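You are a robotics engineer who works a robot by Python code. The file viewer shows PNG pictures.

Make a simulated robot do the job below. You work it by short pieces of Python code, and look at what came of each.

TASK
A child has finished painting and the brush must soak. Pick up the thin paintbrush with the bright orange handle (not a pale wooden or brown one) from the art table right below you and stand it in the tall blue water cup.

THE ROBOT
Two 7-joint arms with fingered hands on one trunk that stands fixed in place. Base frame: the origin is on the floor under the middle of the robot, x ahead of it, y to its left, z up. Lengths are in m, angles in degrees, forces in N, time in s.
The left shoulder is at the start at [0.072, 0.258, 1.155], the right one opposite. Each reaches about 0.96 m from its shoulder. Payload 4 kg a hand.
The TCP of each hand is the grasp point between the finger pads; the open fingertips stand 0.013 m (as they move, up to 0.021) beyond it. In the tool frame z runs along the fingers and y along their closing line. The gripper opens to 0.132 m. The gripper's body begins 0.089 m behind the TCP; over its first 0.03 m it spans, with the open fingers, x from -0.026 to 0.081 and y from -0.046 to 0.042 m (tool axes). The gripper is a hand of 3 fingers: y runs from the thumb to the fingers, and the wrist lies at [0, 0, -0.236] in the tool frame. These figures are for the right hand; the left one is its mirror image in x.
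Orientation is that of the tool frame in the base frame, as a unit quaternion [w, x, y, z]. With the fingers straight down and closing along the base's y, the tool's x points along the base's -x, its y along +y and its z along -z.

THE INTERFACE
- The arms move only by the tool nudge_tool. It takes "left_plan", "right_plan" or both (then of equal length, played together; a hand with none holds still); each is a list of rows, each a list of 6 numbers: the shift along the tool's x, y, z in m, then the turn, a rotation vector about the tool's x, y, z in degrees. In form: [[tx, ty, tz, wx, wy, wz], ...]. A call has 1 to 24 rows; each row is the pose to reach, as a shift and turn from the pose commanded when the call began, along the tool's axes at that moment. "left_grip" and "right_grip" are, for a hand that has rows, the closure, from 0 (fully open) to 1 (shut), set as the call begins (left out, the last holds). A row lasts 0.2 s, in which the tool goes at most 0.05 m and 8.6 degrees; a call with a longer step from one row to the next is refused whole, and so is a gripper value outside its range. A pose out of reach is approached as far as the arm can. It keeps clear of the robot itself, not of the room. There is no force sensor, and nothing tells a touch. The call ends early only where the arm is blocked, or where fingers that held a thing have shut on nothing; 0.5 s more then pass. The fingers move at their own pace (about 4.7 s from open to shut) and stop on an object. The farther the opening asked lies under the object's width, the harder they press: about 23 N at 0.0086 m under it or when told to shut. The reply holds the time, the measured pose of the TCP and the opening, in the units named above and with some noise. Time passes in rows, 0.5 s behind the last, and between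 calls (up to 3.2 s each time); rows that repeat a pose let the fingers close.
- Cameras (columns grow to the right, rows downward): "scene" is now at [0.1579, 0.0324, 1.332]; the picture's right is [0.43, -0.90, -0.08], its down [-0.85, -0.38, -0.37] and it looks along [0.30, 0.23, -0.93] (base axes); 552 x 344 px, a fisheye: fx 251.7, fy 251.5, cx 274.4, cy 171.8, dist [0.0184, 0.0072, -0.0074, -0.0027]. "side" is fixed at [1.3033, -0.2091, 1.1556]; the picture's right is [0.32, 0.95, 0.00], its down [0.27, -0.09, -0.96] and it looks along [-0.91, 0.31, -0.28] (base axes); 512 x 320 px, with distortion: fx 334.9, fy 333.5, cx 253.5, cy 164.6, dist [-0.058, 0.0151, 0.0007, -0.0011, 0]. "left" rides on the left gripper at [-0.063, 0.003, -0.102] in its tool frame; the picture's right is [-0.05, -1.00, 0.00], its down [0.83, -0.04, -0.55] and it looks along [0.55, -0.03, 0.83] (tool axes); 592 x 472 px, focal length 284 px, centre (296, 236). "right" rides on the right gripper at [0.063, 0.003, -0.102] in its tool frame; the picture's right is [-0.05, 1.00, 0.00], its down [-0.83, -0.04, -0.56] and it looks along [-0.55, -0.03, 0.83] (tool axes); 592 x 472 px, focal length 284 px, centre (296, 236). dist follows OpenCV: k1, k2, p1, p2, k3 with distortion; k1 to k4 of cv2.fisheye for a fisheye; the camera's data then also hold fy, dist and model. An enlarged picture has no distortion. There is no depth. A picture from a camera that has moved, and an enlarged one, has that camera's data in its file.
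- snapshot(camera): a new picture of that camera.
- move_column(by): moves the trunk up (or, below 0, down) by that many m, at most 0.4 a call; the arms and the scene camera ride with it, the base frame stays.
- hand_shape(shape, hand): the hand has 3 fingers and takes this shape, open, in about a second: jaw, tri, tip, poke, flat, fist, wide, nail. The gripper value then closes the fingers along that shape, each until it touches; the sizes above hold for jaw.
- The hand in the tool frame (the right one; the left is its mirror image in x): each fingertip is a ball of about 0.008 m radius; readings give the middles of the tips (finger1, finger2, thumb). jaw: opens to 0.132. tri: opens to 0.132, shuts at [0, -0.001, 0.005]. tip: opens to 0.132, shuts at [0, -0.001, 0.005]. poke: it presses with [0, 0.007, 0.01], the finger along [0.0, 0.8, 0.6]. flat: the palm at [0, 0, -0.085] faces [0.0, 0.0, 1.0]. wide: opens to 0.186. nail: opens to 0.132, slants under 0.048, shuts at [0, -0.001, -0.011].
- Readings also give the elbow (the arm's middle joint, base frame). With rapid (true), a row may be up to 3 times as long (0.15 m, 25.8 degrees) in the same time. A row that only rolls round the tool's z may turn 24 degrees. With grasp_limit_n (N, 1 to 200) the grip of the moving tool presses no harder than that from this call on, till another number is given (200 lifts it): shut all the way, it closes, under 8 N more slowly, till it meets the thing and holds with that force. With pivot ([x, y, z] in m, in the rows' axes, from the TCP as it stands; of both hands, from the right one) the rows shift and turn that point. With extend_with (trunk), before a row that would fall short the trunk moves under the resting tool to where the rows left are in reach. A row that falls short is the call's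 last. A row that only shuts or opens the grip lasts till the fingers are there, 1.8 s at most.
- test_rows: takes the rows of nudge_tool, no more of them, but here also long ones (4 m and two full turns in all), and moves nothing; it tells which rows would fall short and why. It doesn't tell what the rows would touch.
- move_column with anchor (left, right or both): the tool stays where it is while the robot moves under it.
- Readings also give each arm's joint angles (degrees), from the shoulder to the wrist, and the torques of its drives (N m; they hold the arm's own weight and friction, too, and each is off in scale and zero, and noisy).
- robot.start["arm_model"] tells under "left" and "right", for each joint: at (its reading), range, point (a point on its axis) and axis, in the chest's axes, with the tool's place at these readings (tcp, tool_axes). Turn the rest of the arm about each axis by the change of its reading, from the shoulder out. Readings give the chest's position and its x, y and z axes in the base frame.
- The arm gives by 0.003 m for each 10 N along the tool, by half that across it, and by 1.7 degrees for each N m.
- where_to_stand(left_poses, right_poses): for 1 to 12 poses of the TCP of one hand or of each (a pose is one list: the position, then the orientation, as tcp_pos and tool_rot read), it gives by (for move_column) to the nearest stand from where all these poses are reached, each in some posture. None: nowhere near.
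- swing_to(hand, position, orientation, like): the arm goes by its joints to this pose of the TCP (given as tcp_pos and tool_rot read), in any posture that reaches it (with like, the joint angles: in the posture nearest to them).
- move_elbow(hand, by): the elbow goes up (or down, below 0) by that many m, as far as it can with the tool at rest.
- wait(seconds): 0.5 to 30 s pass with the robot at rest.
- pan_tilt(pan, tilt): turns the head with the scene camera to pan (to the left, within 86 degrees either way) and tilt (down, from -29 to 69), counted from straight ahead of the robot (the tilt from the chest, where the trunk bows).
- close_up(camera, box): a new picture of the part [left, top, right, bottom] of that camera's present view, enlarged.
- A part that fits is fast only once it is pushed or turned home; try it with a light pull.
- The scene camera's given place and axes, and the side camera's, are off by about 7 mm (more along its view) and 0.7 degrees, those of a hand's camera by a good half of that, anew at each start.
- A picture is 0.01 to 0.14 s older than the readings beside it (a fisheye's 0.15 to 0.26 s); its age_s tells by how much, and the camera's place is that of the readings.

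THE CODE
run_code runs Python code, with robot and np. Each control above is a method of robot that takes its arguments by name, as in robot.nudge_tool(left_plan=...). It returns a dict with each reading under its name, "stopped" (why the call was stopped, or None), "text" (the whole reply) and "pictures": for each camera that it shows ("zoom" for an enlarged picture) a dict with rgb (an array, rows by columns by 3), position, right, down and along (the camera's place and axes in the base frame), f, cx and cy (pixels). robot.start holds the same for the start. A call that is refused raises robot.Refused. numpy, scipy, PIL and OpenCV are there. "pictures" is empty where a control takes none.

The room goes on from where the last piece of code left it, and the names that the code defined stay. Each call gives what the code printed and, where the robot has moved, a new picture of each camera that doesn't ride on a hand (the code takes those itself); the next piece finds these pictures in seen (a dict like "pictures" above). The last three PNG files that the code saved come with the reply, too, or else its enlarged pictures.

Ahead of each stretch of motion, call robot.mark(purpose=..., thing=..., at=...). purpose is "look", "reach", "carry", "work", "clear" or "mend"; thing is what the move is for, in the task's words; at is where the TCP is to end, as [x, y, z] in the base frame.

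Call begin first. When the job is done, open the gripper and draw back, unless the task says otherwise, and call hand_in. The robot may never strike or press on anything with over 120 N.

Request:
begin()

```text
The code runs in /workdir/runs/start0.
time: 0.0
left_tcp_pos: [0.5025, 0.2216, 1.1338]
left_tool_rot: [-0.001, -0.001, 1.0, -0.001]
left_opening: 0.1319
left_shape: jaw
left_fingertips: [[-0.0118, 0.0745, 0.0052], [0.0118, 0.0731, 0.0056], [-0.0003, -0.0746, 0.0037]]
left_joint angles: [111.1, 49.9, -71.4, 96.4, -79.6, 115.3, -40.0]
left_joint torques: [18.6, -1.83, 9.03, -0.78, 0.89, 0.15, -0.02]
left_elbow: [0.3052, 0.4981, 1.2101]
right_tcp_pos: [0.643, -0.2125, 1.1257]
right_tool_rot: [-0.001, 0.0, 1.0, 0.0]
right_opening: 0.132
right_shape: jaw
right_fingertips: [[0.0118, 0.074, 0.0053], [-0.0121, 0.0741, 0.0049], [0.0001, -0.0752, 0.0041]]
right_joint angles: [108.0, 34.9, -69.0, 86.8, 95.0, -115.3, -35.9]
right_joint torques: [22.99, -3.25, 9.78, -0.61, -0.72, -0.18, -0.19]
right_elbow: [0.3626, -0.4289, 1.2066]
trunk travel left (down, up): [-0.192, 0.27]
chest position: [0.0392, -0.0001, 1.1612]
chest axes: [[0.9817, 0.0003, -0.1902], [-0.0004, 1.0, -0.0003], [0.1902, 0.0004, 0.9817]]
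head pan, tilt: [26.1, 58.5]
at 0 s; pictures: scene, side
```

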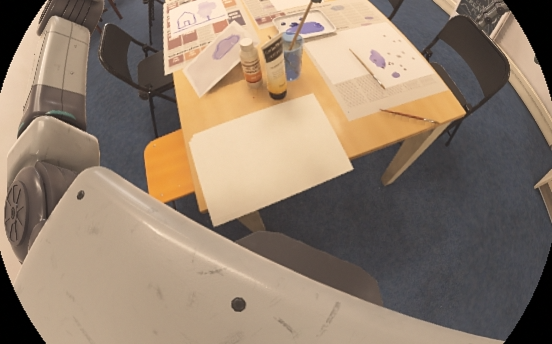

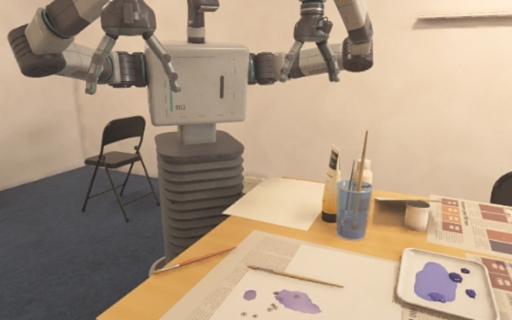

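```python
from PIL import Image
import json
print({k:v for k,v in robot.start.items() if k not in ('pictures','text')})
def sv(p,n,scale=1):
    im=Image.fromarray(p['rgb'])
    if scale!=1: im=im.resize((im.width*scale,im.height*scale),Image.LANCZOS)
    im.save(n)
for c,p in robot.start['pictures'].items():
    print(c,{k:v for k,v in p.items() if k!='rgb'})
r=robot.snapshot(camera='right'); R0=r['pictures']['right']; sv(R0,'r.png',2)
print({k:v for k,v in R0.items() if k!='rgb'})
r=robot.snapshot(camera='left'); L0=r['pictures']['left']; sv(L0,'l.png',2)
print({k:v for k,v in L0.items() if k!='rgb'})
r=robot.close_up(camera='side',box=[130,200,290,300]); Z1=r['pictures']['zoom']; sv(Z1,'z1.png')
print({k:v for k,v in Z1.items() if k!='rgb'},Z1['rgb'].shape)
```

```text
{'stopped': None, 'time': 0.0, 'left_tcp_pos': [0.5025, 0.2216, 1.1338], 'left_tool_rot': [-0.001, -0.001, 1.0, -0.001], 'left_opening': 0.1319, 'left_shape': 'jaw', 'left_fingertips': [[-0.0118, 0.0745, 0.0052], [0.0118, 0.0731, 0.0056], [-0.0003, -0.0746, 0.0037]], 'left_joint angles': [111.1, 49.9, -71.4, 96.4, -79.6, 115.3, -40.0], 'left_joint torques': [18.6, -1.83, 9.03, -0.78, 0.89, 0.15, -0.02], 'left_elbow': [0.3052, 0.4981, 1.2101], 'right_tcp_pos': [0.643, -0.2125, 1.1257], 'right_tool_rot': [-0.001, 0.0, 1.0, 0.0], 'right_opening': 0.132, 'right_shape': 'jaw', 'right_fingertips': [[0.0118, 0.074, 0.0053], [-0.0121, 0.0741, 0.0049], [0.0001, -0.0752, 0.0041]], 'right_joint angles': [108.0, 34.9, -69.0, 86.8, 95.0, -115.3, -35.9], 'right_joint torques': [22.99, -3.25, 9.78, -0.61, -0.72, -0.18, -0.19], 'right_elbow': [0.3626, -0.4289, 1.2066], 'trunk travel left (down, up)': [-0.192, 0.27], 'chest position': [0.0392, -0.0001, 1.1612], 'chest axes': [[0.9817, 0.0003, -0.1902], [-0.0004, 1.0, -0.0003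], [0.1902, 0.0004, 0.9817]], 'head pan, tilt': [26.1, 58.5], 'arm_model': {'left': {'at': [111.09, 49.88, -71.39, 96.42, -79.64, 115.26, -40.0], 'range': [[-66.0, 170.0], [-23.0, 147.0], [-147.0, 147.0], [2.0, 144.0], [-164.0, 164.0], [-115.0, 115.0], [-172.0, 172.0]], 'point': [[0.0341, 0.1843, 0.0002], [0.0341, 0.2578, 0.0002], [0.0953, 0.3357, 0.0242], [0.2556, 0.4982, 0.0977], [0.3345, 0.4375, 0.1704], [0.4091, 0.2202, 0.2952], [0.4198, 0.2202, 0.2413]], 'axis': [[0.0001, -1.0, -0.0003], [-0.3644, -0.0003, 0.9313], [-0.6001, -0.7646, -0.2351], [0.5726, -0.2054, -0.7937], [-0.488, 0.6926, -0.5312], [0.7511, 0.6433, 0.1488], [-0.194, -0.0004, 0.981]], 'slides': [False, False, False, False, False, False, False], 'tcp': [0.4549, 0.2203, 0.0633], 'tool_axes': [[-0.981, -0.0006, -0.194], [-0.0007, 1.0, 0.0003], [0.194, 0.0004, -0.981]]}, 'right': {'at': [108.04, 34.88, -68.98, 86.82, 94.97, -115.33, -35.88], 'range': [[-66.0, 170.0], [-23.0, 147.0], [-147.0, 147.0], [2.0, 144.0], [-164.0, 164.0], [-115.0, 115.0], [-172.0, 172.0]], 'point': [[0.0342, -0.185, 0.0001], [0.0342, -0.2586, 0.0], [0.1135, -0.3168, 0.0263], [0.3111, -0.4287, 0.1036], [0.3869, -0.3607, 0.173], [0.5493, -0.2133, 0.3155], [0.5599, -0.2133, 0.2615]], 'axis': [[0.0001, -1.0, -0.0003], [0.3143, 0.0003, -0.9493], [0.7788, -0.5719, 0.2577], [-0.4881, -0.2946, 0.8216], [0.4366, 0.7327, 0.5221], [0.7951, -0.5857, 0.157], [0.1936, -0.0001, -0.9811]], 'slides': [False, False, False, False, False, False, False], 'tcp': [0.5951, -0.2134, 0.0836], 'tool_axes': [[-0.9811, -0.0005, -0.1936], [-0.0004, 1.0, -0.0002], [0.1936, -0.0001, -0.9811]]}}}
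scene {'position': array([0.1579, 0.0324, 1.332 ]), 'right': array([ 0.4317, -0.8982, -0.0833]), 'down': array([-0.8512, -0.3751, -0.367 ]), 'along': array([ 0.2984,  0.2293, -0.9265]), 'f': 251.7, 'cx': 274.4, 'cy': 171.8, 'fy': 251.5, 'dist': array([ 0.0184,  0.0072, -0.0074, -0.0027]), 'model': 'fisheye', 'age_s': 0.206}
right {'position': array([ 0.5807, -0.2072,  1.2284]), 'right': array([ 4.850e-02,  9.988e-01, -8.000e-04]), 'down': array([ 0.8312, -0.0399,  0.5545]), 'along': array([ 0.5539, -0.0275, -0.8321]), 'f': 283.7, 'cx': 296.0, 'cy': 236.0, 'age_s': 0.054}
left {'position': array([0.5645, 0.2237, 1.2359]), 'right': array([ 0.053 , -0.9986,  0.0012]), 'down': array([-0.8304, -0.0434,  0.5555]), 'along': array([-0.5547, -0.0304, -0.8315]), 'f': 283.7, 'cx': 296.0, 'cy': 236.0, 'age_s': 0.046}
side {'position': array([ 1.3033, -0.2091,  1.1556]), 'right': array([0.3223, 0.9466, 0.    ]), 'down': array([ 0.2652, -0.0903, -0.9599]), 'along': array([-0.9087,  0.3094, -0.2802]), 'f': 334.9, 'cx': 253.5, 'cy': 164.6, 'fy': 333.5, 'dist': array([-0.058 ,  0.0151,  0.0007, -0.0011,  0.    ]), 'model': 'radial', 'age_s': 0.125}
{'position': array([ 0.5807, -0.2072,  1.2284]), 'right': array([ 4.850e-02,  9.988e-01, -8.000e-04]), 'down': array([ 0.8312, -0.0399,  0.5545]), 'along': array([ 0.5539, -0.0275, -0.8321]), 'f': 283.7, 'cx': 296.0, 'cy': 236.0, 'age_s': 0.054}
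{'position': array([0.5645, 0.2237, 1.2359]), 'right': array([ 0.053 , -0.9986,  0.0012]), 'down': array([-0.8304, -0.0434,  0.5555]), 'along': array([-0.5547, -0.0304, -0.8315]), 'f': 283.7, 'cx': 296.0, 'cy': 236.0, 'age_s': 0.046}
{'position': array([ 1.3033, -0.2091,  1.1556]), 'right': array([0.3223, 0.9466, 0.    ]), 'down': array([ 0.2652, -0.0903, -0.9599]), 'along': array([-0.9087,  0.3094, -0.2802]), 'f': 1046.7, 'cx': 393.9, 'cy': -111.3, 'age_s': 0.125} (320, 512, 3)
at 0 s; pictures: r.png, l.png, z1.png
```

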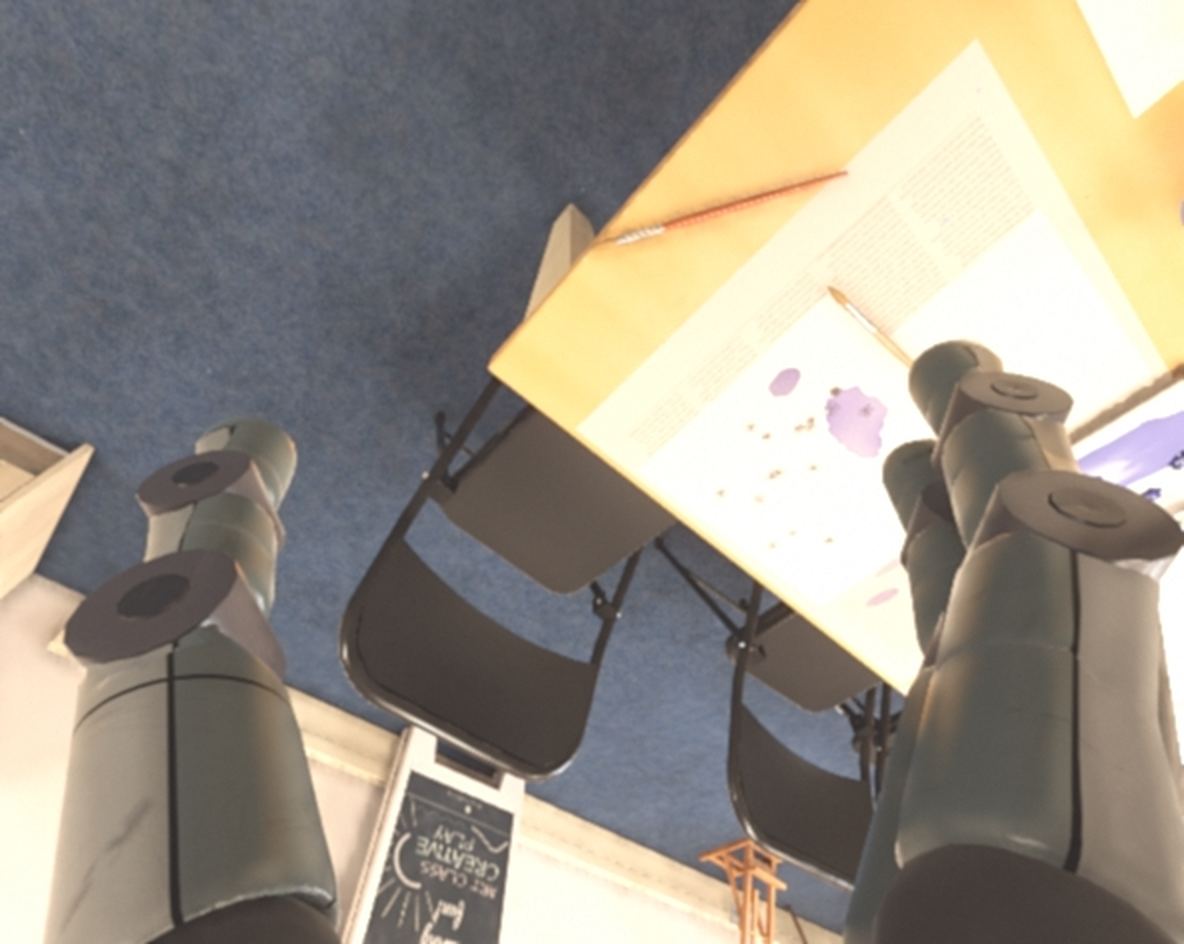

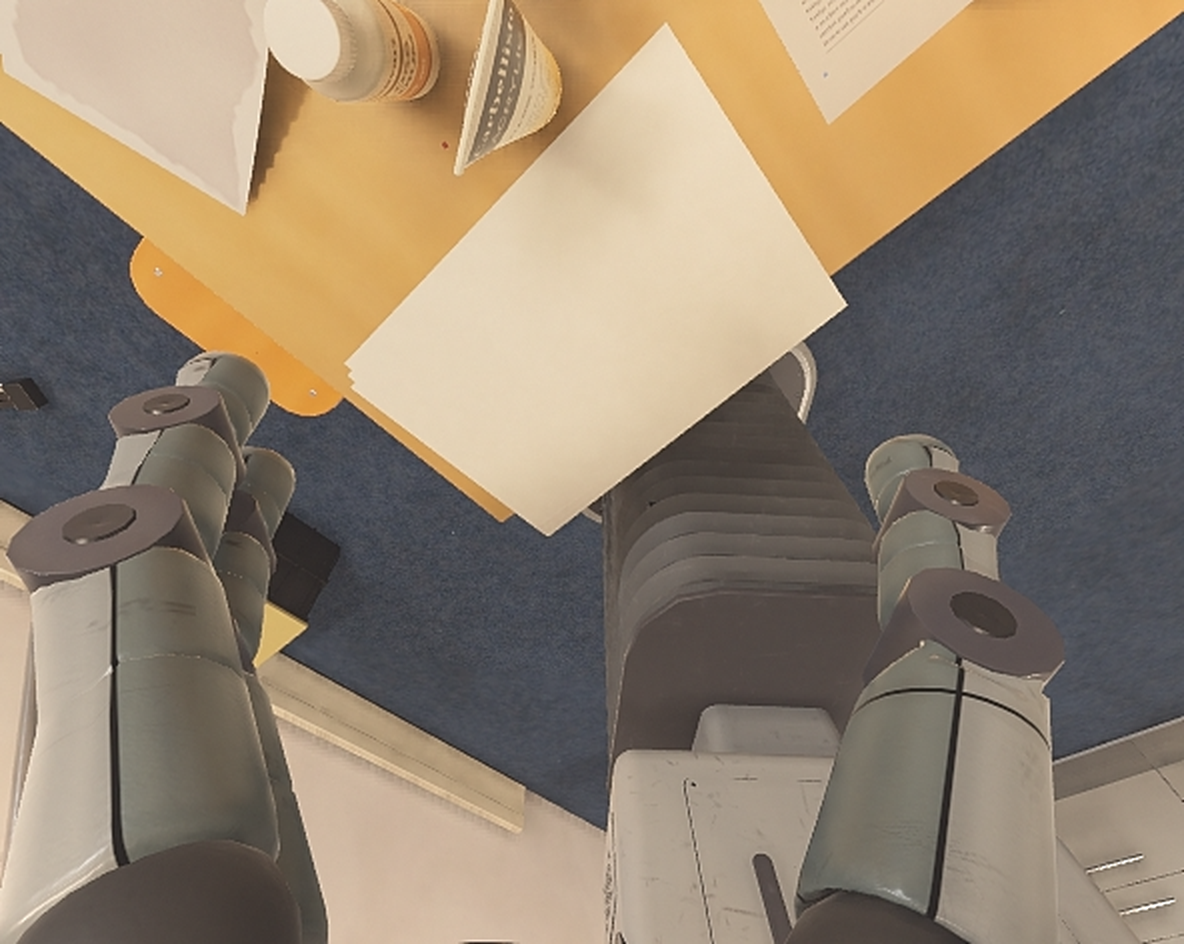

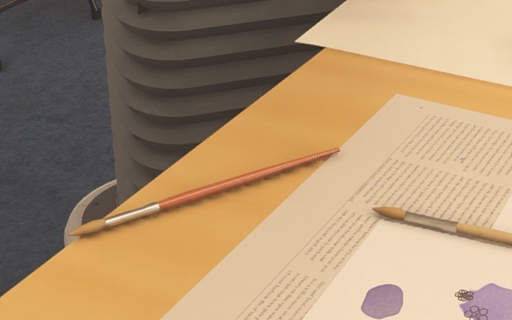

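```python
r=robot.close_up(camera='side',box=[265,120,465,245]); Z2=r['pictures']['zoom']; sv(Z2,'z2.png',2)
r=robot.close_up(camera='scene',box=[228,0,372,90]); Z3=r['pictures']['zoom']; sv(Z3,'z3.png',2)
r=robot.close_up(camera='right',box=[285,50,435,170]); Z4=r['pictures']['zoom']; sv(Z4,'z4.png',2)
for Z in (Z2,Z3,Z4): print({k:v for k,v in Z.items() if k!='rgb'},Z['rgb'].shape)
```

```text
{'position': array([ 1.3033, -0.2091,  1.1556]), 'right': array([0.3223, 0.9466, 0.    ]), 'down': array([ 0.2652, -0.0903, -0.9599]), 'along': array([-0.9087,  0.3094, -0.2802]), 'f': 832.3, 'cx': -28.4, 'cy': 114.2, 'age_s': 0.125} (320, 512, 3)
{'position': array([0.1579, 0.0324, 1.332 ]), 'right': array([ 0.4317, -0.8982, -0.0833]), 'down': array([-0.8512, -0.3751, -0.367 ]), 'along': array([ 0.2984,  0.2293, -0.9265]), 'f': 784.0, 'cx': 171.9, 'cy': 742.8, 'age_s': 0.206} (552, 552, 3)
{'position': array([ 0.5807, -0.2072,  1.2284]), 'right': array([ 4.850e-02,  9.988e-01, -8.000e-04]), 'down': array([ 0.8312, -0.0399,  0.5545]), 'along': array([ 0.5539, -0.0275, -0.8321]), 'f': 1116.1, 'cx': 44.3, 'cy': 731.6, 'age_s': 0.054} (472, 592, 3)
at 0 s; pictures: z2.png, z3.png, z4.png
```

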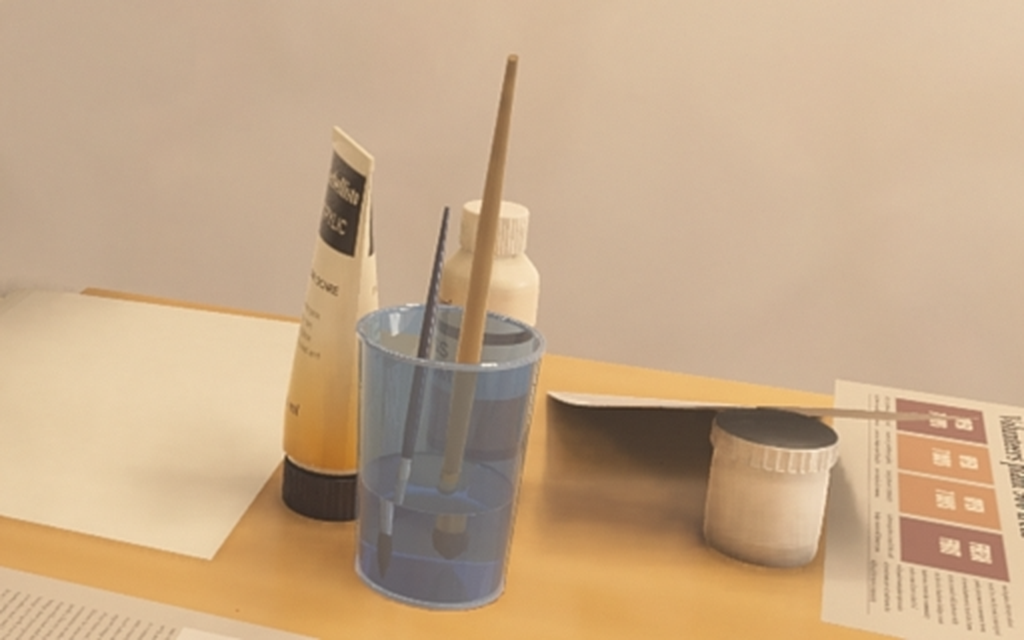

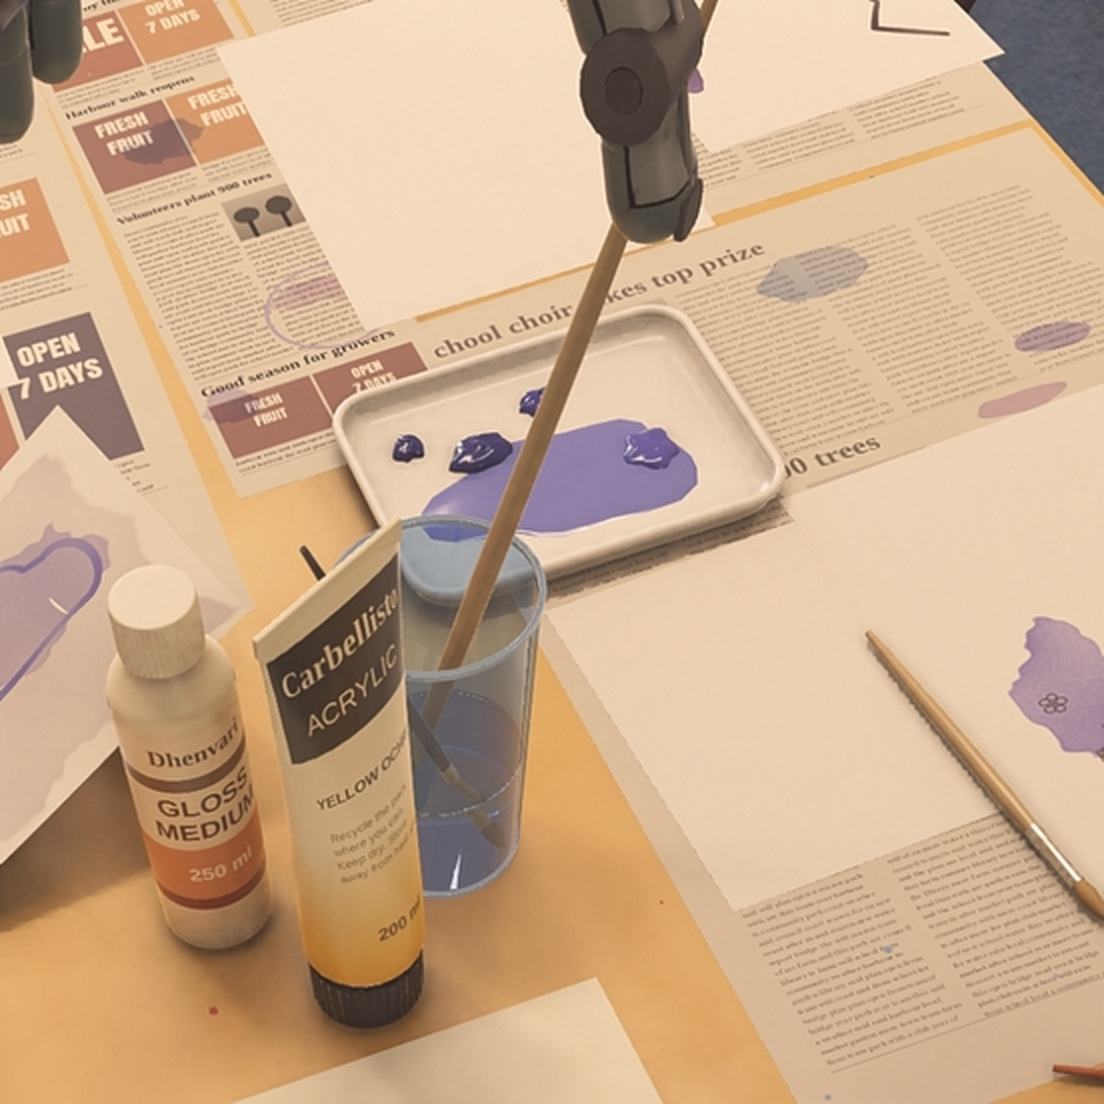

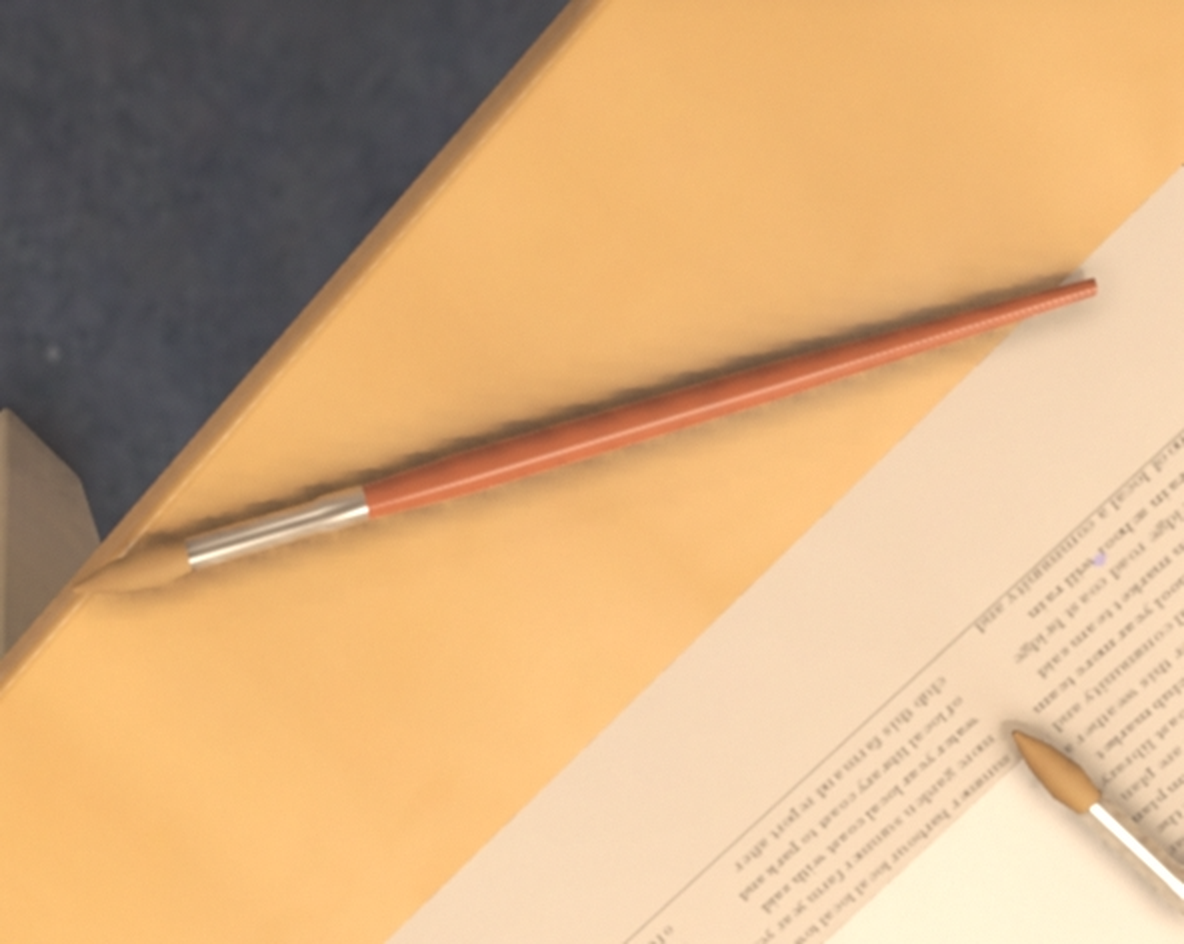

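```python
r=robot.close_up(camera='scene',box=[365,75,455,150]); Z5=r['pictures']['zoom']; sv(Z5,'z5.png',2)
r=robot.close_up(camera='side',box=[140,215,280,300]); Z6=r['pictures']['zoom']; sv(Z6,'z6.png',2)
r=robot.close_up(camera='right',box=[400,0,592,170]); Z7=r['pictures']['zoom']; sv(Z7,'z7.png',2)
for Z in (Z5,Z6,Z7): print({k:v for k,v in Z.items() if k!='rgb'},Z['rgb'].shape)
```

```text
{'position': array([0.1579, 0.0324, 1.332 ]), 'right': array([ 0.4317, -0.8982, -0.0833]), 'down': array([-0.8512, -0.3751, -0.367 ]), 'along': array([ 0.2984,  0.2293, -0.9265]), 'f': 1024.7, 'cx': -385.8, 'cy': 573.5, 'age_s': 0.206} (552, 552, 3)
{'position': array([ 1.3033, -0.2091,  1.1556]), 'right': array([0.3223, 0.9466, 0.    ]), 'down': array([ 0.2652, -0.0903, -0.9599]), 'along': array([-0.9087,  0.3094, -0.2802]), 'f': 1208.7, 'cx': 415.1, 'cy': -180.3, 'age_s': 0.125} (320, 512, 3)
{'position': array([ 0.5807, -0.2072,  1.2284]), 'right': array([ 4.850e-02,  9.988e-01, -8.000e-04]), 'down': array([ 0.8312, -0.0399,  0.5545]), 'along': array([ 0.5539, -0.0275, -0.8321]), 'f': 787.8, 'cx': -229.8, 'cy': 655.2, 'age_s': 0.054} (472, 592, 3)
at 0 s; pictures: z5.png, z6.png, z7.png
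```

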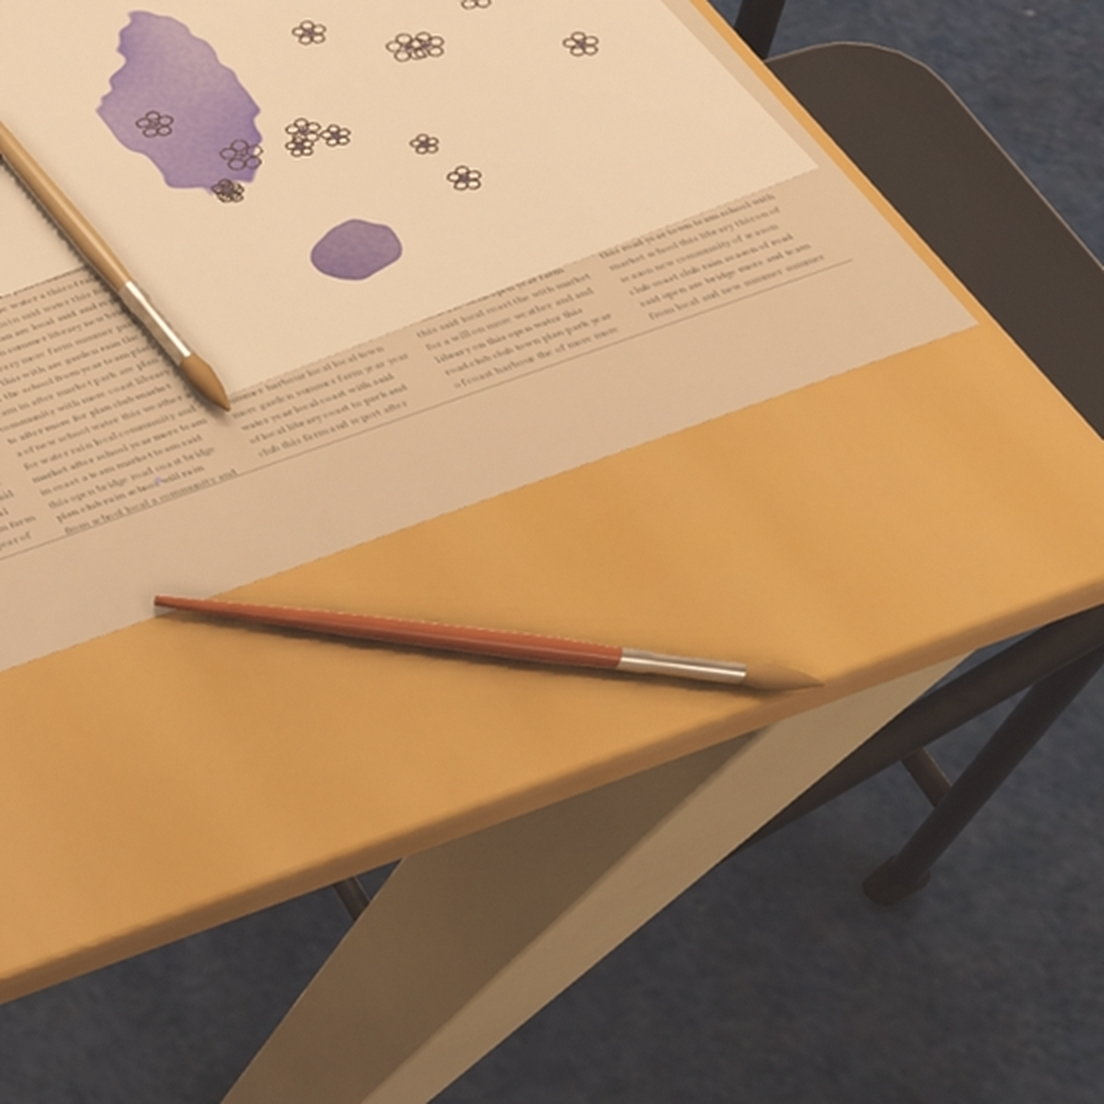

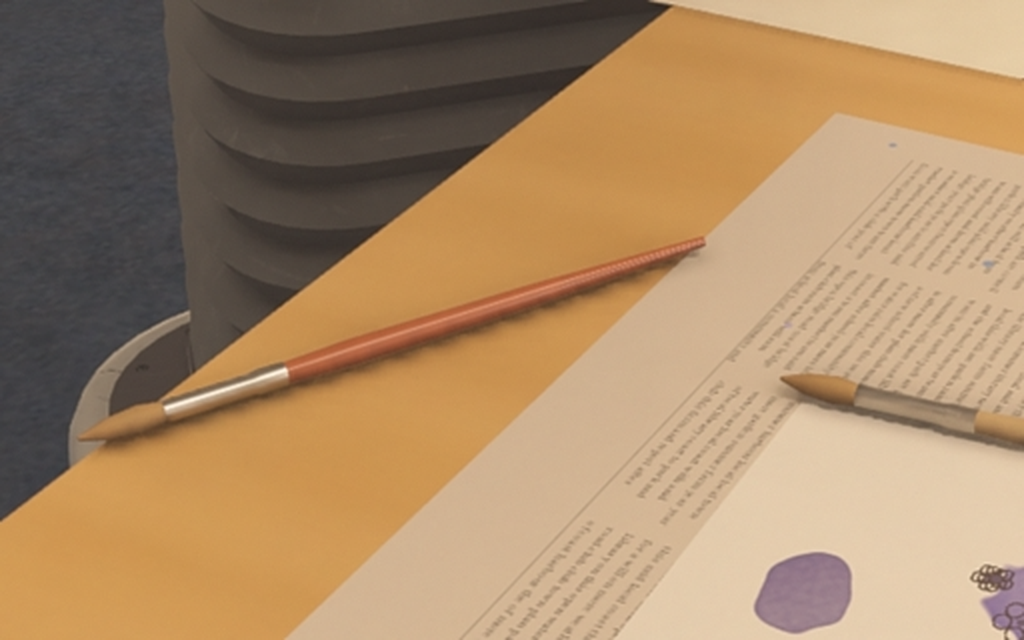

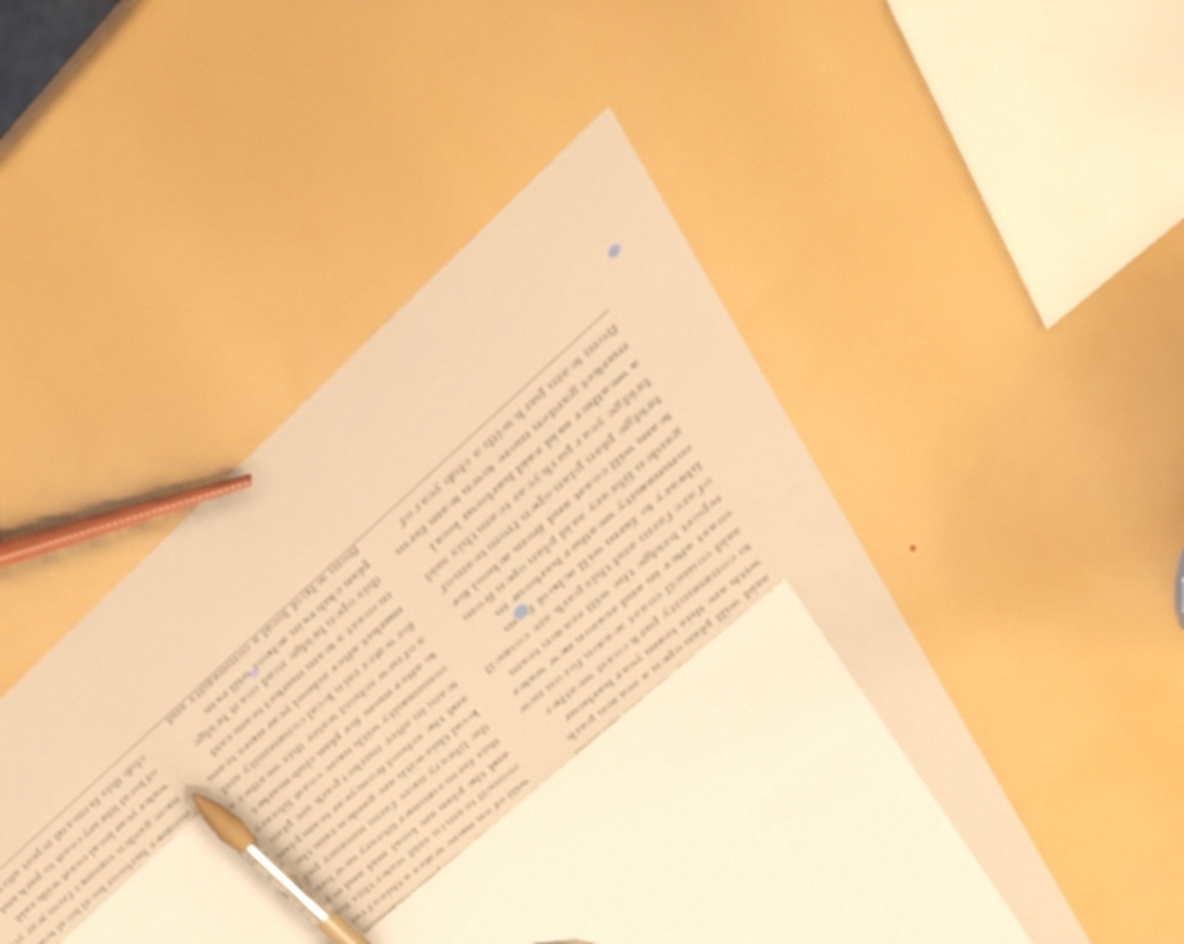

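```python
from scipy.spatial.transform import Rotation as Rot
from scipy.optimize import least_squares
np.set_printoptions(precision=4,suppress=True)
def ray(P,u,v,s=2):
    u/=s; v/=s
    d=P['along']+P['right']*(u-P['cx'])/P['f']+P['down']*(v-P['cy'])/P['f']
    return np.array(P['position']),d/np.linalg.norm(d)
def tri(rs):
    A=np.zeros((3,3));b=np.zeros(3)
    for o,d in rs:
        M=np.eye(3)-np.outer(d,d);A+=M;b+=M@o
    p=np.linalg.solve(A,b)
    return p,[round(float(np.linalg.norm(np.cross(p-o,d))),4) for o,d in rs]
def onz(r,z):
    o,d=r; return o+d*(z-o[2])/d[2]
def proj(P,p,s=2):
    q=np.array(p)-P['position']
    z=q@P['along']
    return np.array([P['cx']+P['f']*(q@P['right'])/z,P['cy']+P['f']*(q@P['down'])/z])*s
obs={
'end':[('right',Z4,1097,286),('scene',Z5,155,601),('side',Z6,705,241)],
'fer':[('right',Z4,366,503),('scene',Z5,620,659),('side',Z6,287,374)],
'fer2':[('right',Z4,189,555),('scene',Z5,746,674),('side',Z6,164,411)],
'tip':[('right',Z4,76,589),('scene',Z5,824,684),('side',Z6,79,438)],
'wtip':[('right',Z4,1013,731),('scene',Z5,229,410),('side',Z6,781,379)],
'pdot':[('right',Z4,1100,559),('scene',Z5,158,481),('side',Z6,787,325)],
'ncorner':[('right',Z7,609,107),('side',Z6,837,113),('left',L0,829,125)],
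'bdot':[('right',Z7,614,251),('side',Z6,893,145),('left',L0,825,74),('scene',Z3,827,1097)],
'bdot2':[('right',Z7,521,611),('side',Z6,990,264),('scene',Z3,888,950)],
'pcorner':[('right',Z7,1047,328),('left',L0,667,23),('scene',Z3,595,978),('side',Z2,212,559)],
'rdot':[('right',Z7,913,548),('scene',Z3,661,902),('side',Z2,237,610)],
'rdot2':[('left',L0,445,145),('scene',Z3,213,1010)],
'wcorner':[('right',Z7,785,579),('scene',Z3,737,910)],
'tubeA':[('left',L0,458,175),('scene',Z3,254,638),('side',Z2,335,126)],
}
for k,o in obs.items():
    print(k,*tri([ray(P,u,v) for c,P,u,v in o]))
```

```text
end [ 0.6382 -0.0212  0.754 ] [0.0015, 0.0023, 0.0037]
fer [ 0.6706 -0.1577  0.7535] [0.0009, 0.0019, 0.0028]
fer2 [ 0.6788 -0.193   0.7539] [0.0009, 0.0019, 0.0027]
tip [ 0.6843 -0.2157  0.7535] [0.0007, 0.0027, 0.0032]
wtip [ 0.7208 -0.0218  0.7549] [0.001, 0.0029, 0.0038]
pdot [ 0.688  -0.0092  0.7506] [0.0014, 0.0029, 0.0041]
ncorner [0.5583 0.0492 0.7494] [0.0049, 0.0025, 0.0041]
bdot [0.5888 0.0607 0.7507] [0.0033, 0.0038, 0.0046, 0.0032]
bdot2 [0.6751 0.0621 0.7508] [0.0015, 0.0036, 0.0023]
pcorner [0.6104 0.176  0.7519] [0.0037, 0.0044, 0.0027, 0.003]
rdot [0.6631 0.1642 0.7515] [0.002, 0.0028, 0.0043]
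rdot2 [0.5272 0.3288 0.7586] [0.0001, 0.0001]
wcorner [0.6709 0.1335 0.7523] [0.0, 0.0]
tubeA [0.5333 0.2799 0.9577] [0.0017, 0.0032, 0.003]
at 0 s; pictures: none, as the robot has not moved
```

```python
r=robot.close_up(camera='side',box=[305,170,405,245]); Z8=r['pictures']['zoom']; sv(Z8,'z8.png',2)
r=robot.close_up(camera='scene',box=[255,15,330,90]); Z9=r['pictures']['zoom']; sv(Z9,'z9.png',2)
r=robot.close_up(camera='left',box=[150,0,400,120]); Z10=r['pictures']['zoom']; sv(Z10,'z10.png',2)
```

```text
at 0 s; pictures: z8.png, z9.png, z10.png
```

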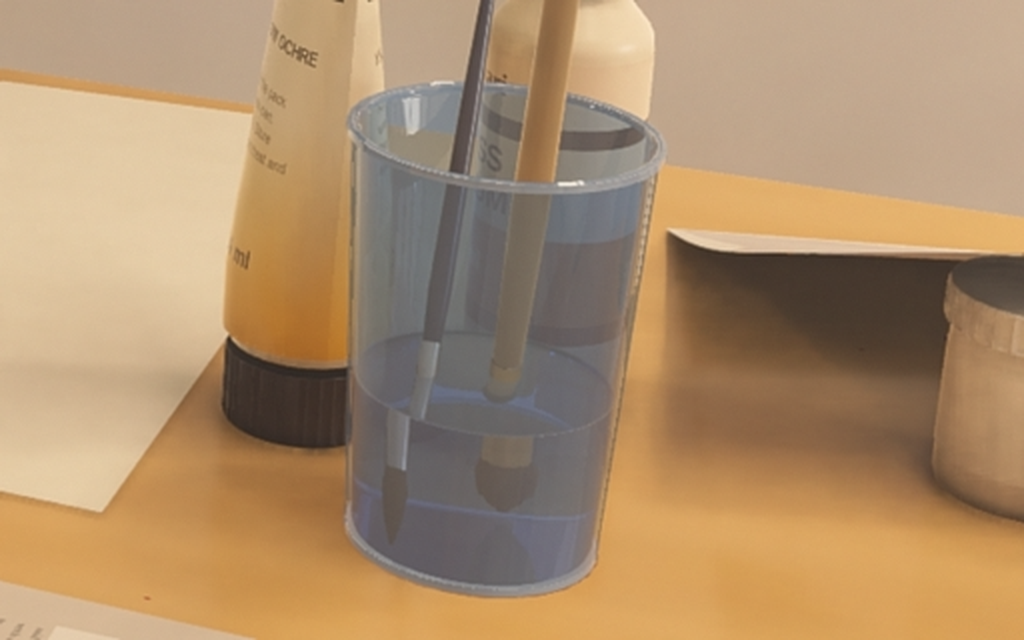

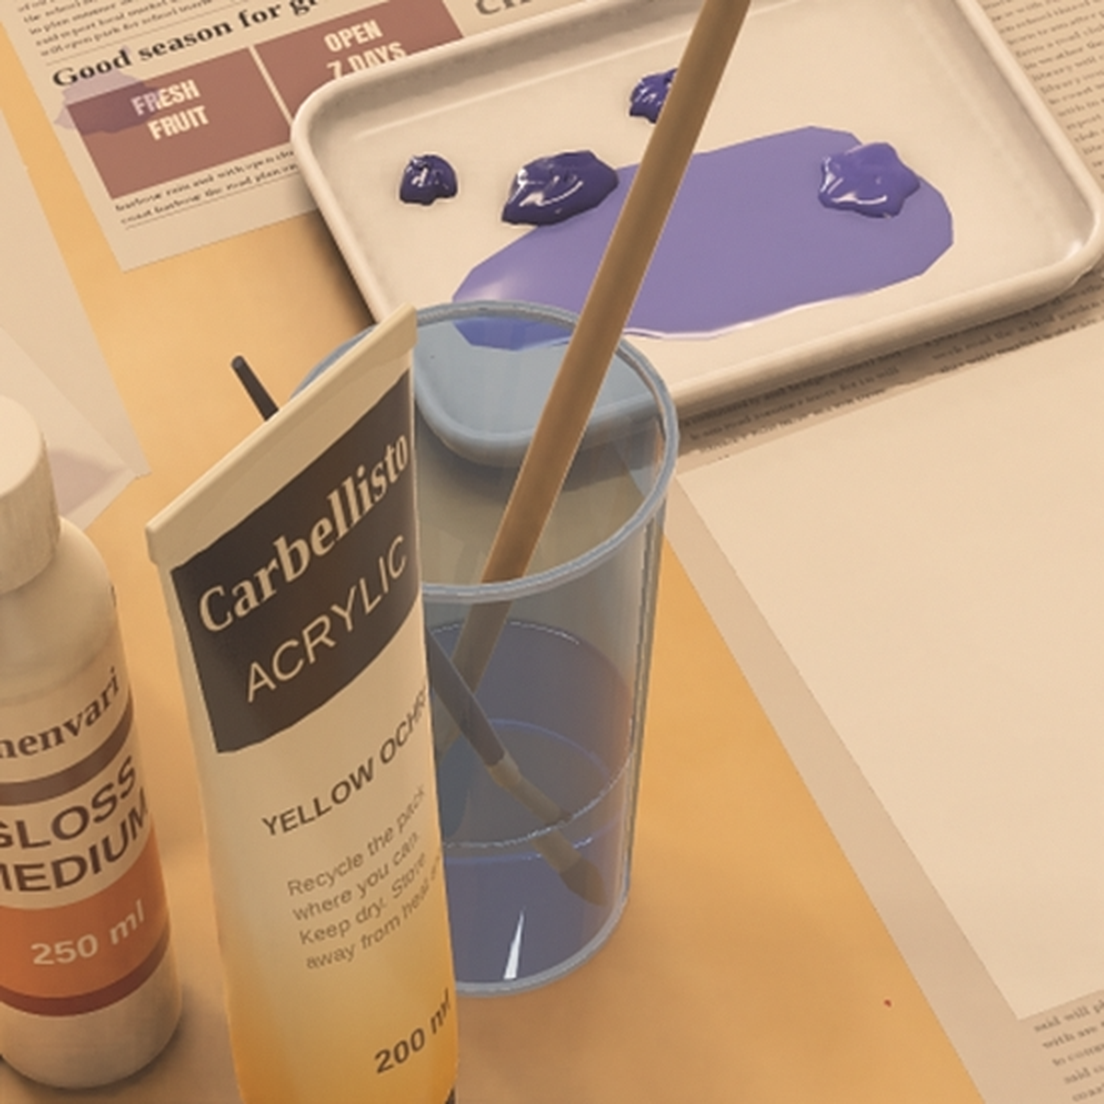

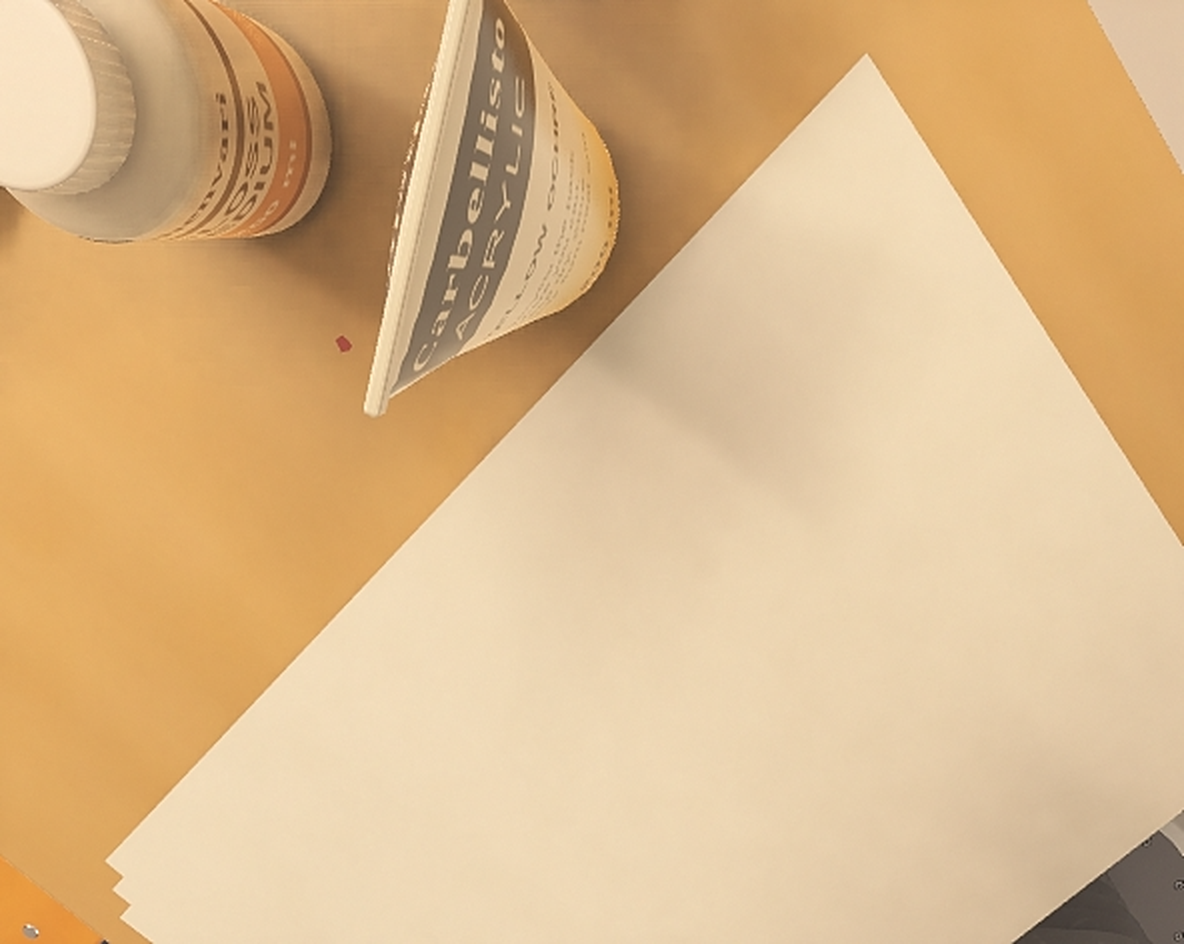

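```python
r=robot.close_up(camera='side',box=[70,20,200,105]); Z11=r['pictures']['zoom']
r=robot.close_up(camera='side',box=[255,20,365,95]); Z12=r['pictures']['zoom']
from PIL import ImageDraw
def q2R(q): return Rot.from_quat([q[1],q[2],q[3],q[0]])
def R2q(R):
    q=R.as_quat(); return [float(q[3]),float(q[0]),float(q[1]),float(q[2])]
def tips(s,h): return np.array(s[h+'_tcp_pos'])+q2R(s[h+'_tool_rot']).apply(s[h+'_fingertips'])
def over(P,pts,n,s=2,rad=None):
    im=Image.fromarray(P['rgb']); im=im.resize((im.width*s,im.height*s),Image.LANCZOS); d=ImageDraw.Draw(im)
    for p in pts:
        u,v=proj(P,p,s); rr=2 if rad is None else rad*P['f']*s/((p-P['position'])@P['along'])
        d.ellipse([u-rr,v-rr,u+rr,v+rr],outline=(0,255,0))
    im.save(n)
over(Z11,tips(robot.start,'right'),'a.png',rad=0.008)
over(Z12,tips(robot.start,'left'),'b.png',rad=0.008)
for p in tips(robot.start,'right'): print(p,proj(Z11,p))
for p in tips(robot.start,'left'): print(p,proj(Z12,p))
```

```text
[ 0.6312 -0.1385  1.1204] [819.0502 506.071 ]
[ 0.6551 -0.1384  1.1208] [829.5944 509.468 ]
[ 0.6429 -0.2877  1.1216] [198.8451 514.4334]
[0.5141 0.2961 1.1284] [737.845 500.93 ]
[0.4905 0.2947 1.1281] [694.0789 499.9742]
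[0.5029 0.147  1.1302] [296.0075 498.5668]
at 0 s; pictures: a.png, b.png
```

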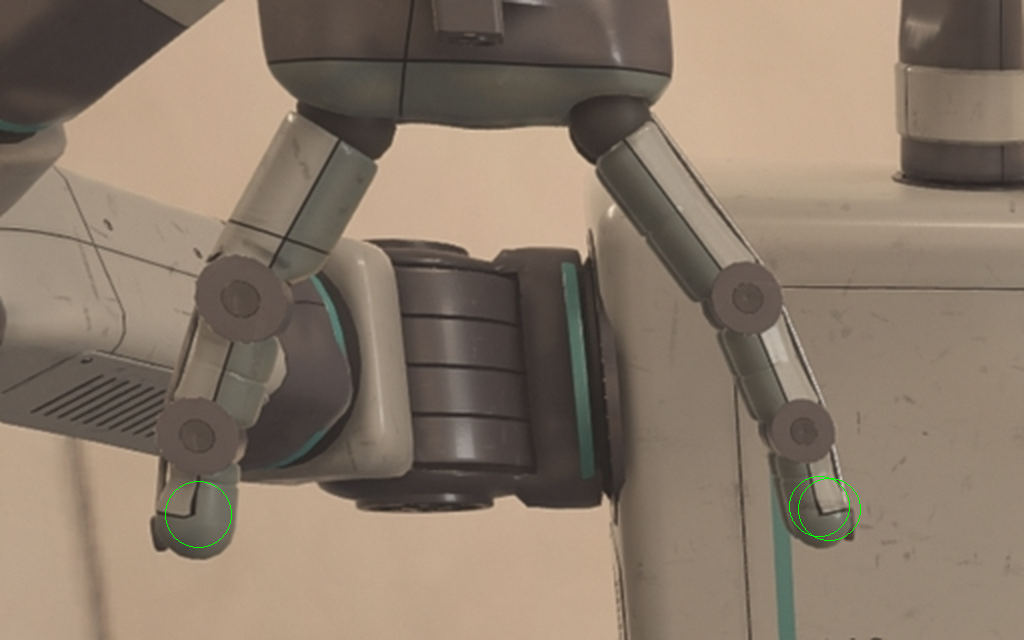

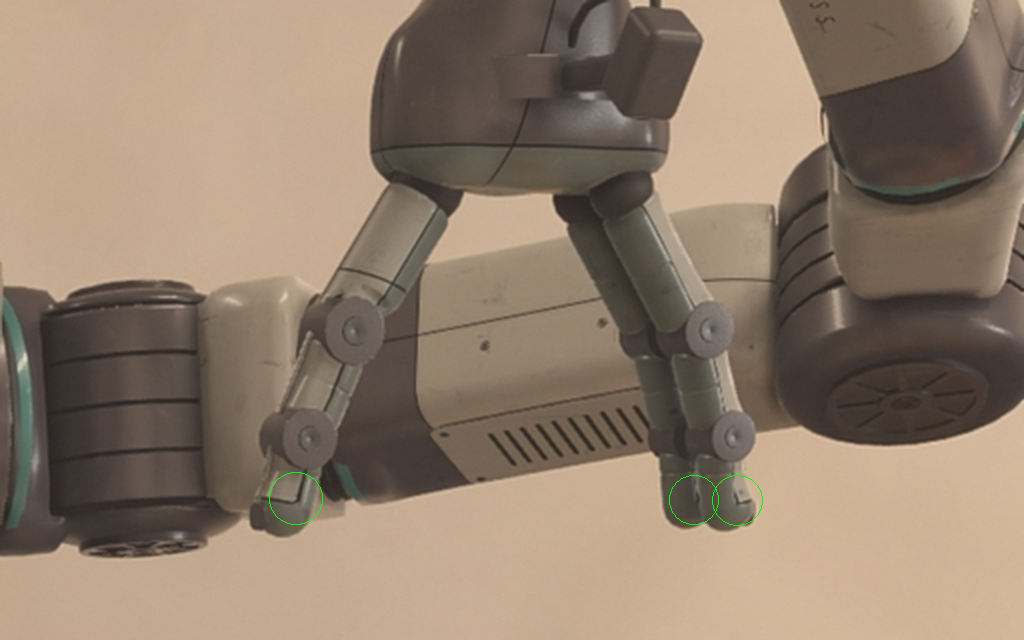

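```python
obs['pcorner']=[('right',Z7,1047,328),('left',Z10,867,53),('scene',Z3,595,978),('side',Z8,103,512)]
obs['rdot']=[('right',Z7,913,548),('scene',Z9,887,1002),('side',Z8,147,598)]
obs['rdot2']=[('left',Z10,344,344),('scene',Z3,213,1010)]
obs['tubeA']=[('left',Z10,374,412),('scene',Z9,149,526),('side',Z2,335,126)]
obs['tubeB']=[('scene',Z9,411,304),('side',Z2,373,158)]
obs['dark_top']=[('scene',Z9,237,359),('side',Z2,447,207)]
obs['dark_fer']=[('scene',Z9,500,765),('side',Z8,431,342)]
obs['dark_tip']=[('scene',Z9,604,906),('side',Z8,391,545)]
obs['bottle']=[('scene',Z3,152,597),('side',Z2,496,207),('left',L0,303,34)]
tr=tips(robot.start,'right'); tl=tips(robot.start,'left')
known=[('side',Z11,198,521,tr[2]),('side',Z11,822,515,tr[1]),('side',Z12,283,507,tl[2]),('side',Z12,728,505,tl[0]),('side',Z12,687,503,tl[1])]
flat=['pdot','ncorner','bdot','bdot2','rdot','rdot2','wcorner']
cams=['right','left','scene','side']
def corr(P,x):
    # x: camera-frame offset (3), rotation (3)
    B=np.stack([P['right'],P['down'],P['along']],1)
    B2=B@Rot.from_rotvec(x[3:]).as_matrix()
    Q=dict(P); Q['position']=P['position']+B@x[:3]; Q['right'],Q['down'],Q['along']=B2.T
    return Q
def bundle():
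    names=list(obs)
    p0=np.array([tri([ray(P,u,v) for c,P,u,v in obs[k]])[0] for k in names])
    def res(x):
        cx={c:x[6*i:6*i+6] for i,c in enumerate(cams)}
        pts=x[25:].reshape(-1,3); out=[]
        for c in cams:
            k=0.55 if c in('left','right') else 1
            out+=list(cx[c][:3]/(np.array([.004,.004,.006])*k))+list(cx[c][3:]/(np.radians(0.4)*k))
        for k,p in zip(names,pts):
            for c,P,u,v in obs[k]:
                Q=corr(P,cx[c]); dist=(p-Q['position'])@Q['along']
                out+=list((proj(Q,p)-[u,v])/np.hypot(1.2,0.0004*2*P['f']/dist))
            if k in flat: out.append((p[2]-x[24])/0.0005)
        for c,P,u,v,p in known:
            out+=list((proj(corr(P,cx[c]),p)-[u,v])/4)
        return np.array(out)
    s=least_squares(res,np.r_[np.zeros(24),0.75,p0.ravel()])
    cov=np.linalg.inv(s.jac.T@s.jac); sd=np.sqrt(np.diag(cov))
    CX={c:s.x[6*i:6*i+6] for i,c in enumerate(cams)}
    PT=dict(zip(names,s.x[25:].reshape(-1,3)))
    print('cost',s.cost,len(s.fun),'table',s.x[24],sd[24])
    for c in cams: print(c,CX[c][:3],np.degrees(CX[c][3:]))
    for k,e in zip(names,sd[25:].reshape(-1,3)): print(k,PT[k],e)
    return CX,PT,s.x[24]
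CX,PT,zt=bundle()
rim=[('side',Z8,u,v) for u,v in [(349,122),(380,94),(440,85),(600,102),(650,126),(664,152),(630,178),(570,188),(500,186),(420,171),(370,148)]]+[('scene',Z9,u,v) for u,v in [(430,313),(490,303),(560,313),(640,358),(672,430),(655,500),(600,557),(520,587),(450,594),(330,362)]]
def fitc(pts,z=None):
    def res(x):
        zz=x[2] if z is None else z
        return [np.linalg.norm(onz(ray(corr(P,CX[c]),u,v),zz)[:2]-x[:2])-x[3] for c,P,u,v in pts]
    s=least_squares(res,[0.66,0.26,0.88,0.04]); return s.x,np.abs(s.fun).max()
print(fitc(rim))
bot=[('side',Z8,u,v) for u,v in [(346,528),(380,563),(440,589),(500,597),(560,591),(596,565)]]+[('scene',Z9,u,v) for u,v in [(460,995),(520,993),(580,965),(625,910)]]
print(fitc(bot,zt))
# long brush line: intersect planes
def plane(c,P,a,b):
    Q=corr(P,CX[c]);o,d1=ray(Q,*a);_,d2=ray(Q,*b);n=np.cross(d1,d2);return o,n/np.linalg.norm(n)
o,n=plane('scene',Z9,(728,0),(503,580))
for uv in [(513,56),(468,362),(447,556)]:
    o2,d=ray(corr(Z2,CX['side']),*uv); print('long',o2+d*((o-o2)@n)/(d@n))
```

```text
cost 19.42704679383325 147 table 0.7496155276674612 0.0013732634535756313
right [-0.0018 -0.0017 -0.0004] [ 0.1177 -0.1366 -0.0833]
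left [ 0.0007 -0.0022 -0.0023] [ 0.1382  0.0747 -0.109 ]
scene [ 0.0008  0.0036 -0.0027] [-0.0343  0.0297  0.1534]
side [ 0.002   0.0012 -0.0024] [ 0.1604 -0.0053  0.1714]
end [ 0.6358 -0.0229  0.753 ] [0.0017 0.001  0.0014]
fer [ 0.6676 -0.1598  0.7528] [0.0017 0.0009 0.0015]
fer2 [ 0.6756 -0.1952  0.7532] [0.0018 0.0009 0.0015]
tip [ 0.6811 -0.218   0.7526] [0.0018 0.0009 0.0015]
wtip [ 0.7187 -0.0237  0.7534] [0.0016 0.001  0.0014]
pdot [ 0.6858 -0.0109  0.7494] [0.0017 0.001  0.0014]
ncorner [0.5595 0.0483 0.7496] [0.0018 0.0011 0.0014]
bdot [0.589  0.0592 0.7495] [0.0018 0.0011 0.0014]
bdot2 [0.6732 0.0606 0.7495] [0.0017 0.0011 0.0014]
pcorner [0.611  0.175  0.7499] [0.0017 0.0013 0.0014]
rdot [0.662  0.1633 0.7496] [0.0017 0.0013 0.0014]
rdot2 [0.5303 0.3302 0.7496] [0.002  0.0017 0.0014]
wcorner [0.6684 0.1305 0.7501] [0.0017 0.0013 0.0014]
tubeA [0.5357 0.2799 0.9567] [0.0017 0.0014 0.001 ]
tubeB [0.6049 0.2592 0.9559] [0.0017 0.0014 0.001 ]
dark_top [0.6112 0.302  0.9288] [0.0017 0.0015 0.0011]
dark_fer [0.6458 0.2633 0.8079] [0.0017 0.0015 0.0013]
dark_tip [0.663  0.2428 0.7527] [0.0017 0.0015 0.0015]
bottle [0.5832 0.3532 0.9161] [0.0017 0.0016 0.0012]
(array([0.6609, 0.2734, 0.8789, 0.0441]), np.float64(0.0012391885582433912))
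(array([0.6611, 0.2736, 0.88  , 0.0367]), np.float64(0.0008046769670158813))
long [0.7624 0.2154 1.0372]
long [0.6918 0.2612 0.8773]
long [0.6381 0.2999 0.7442]
at 0 s; pictures: none, as the robot has not moved
```

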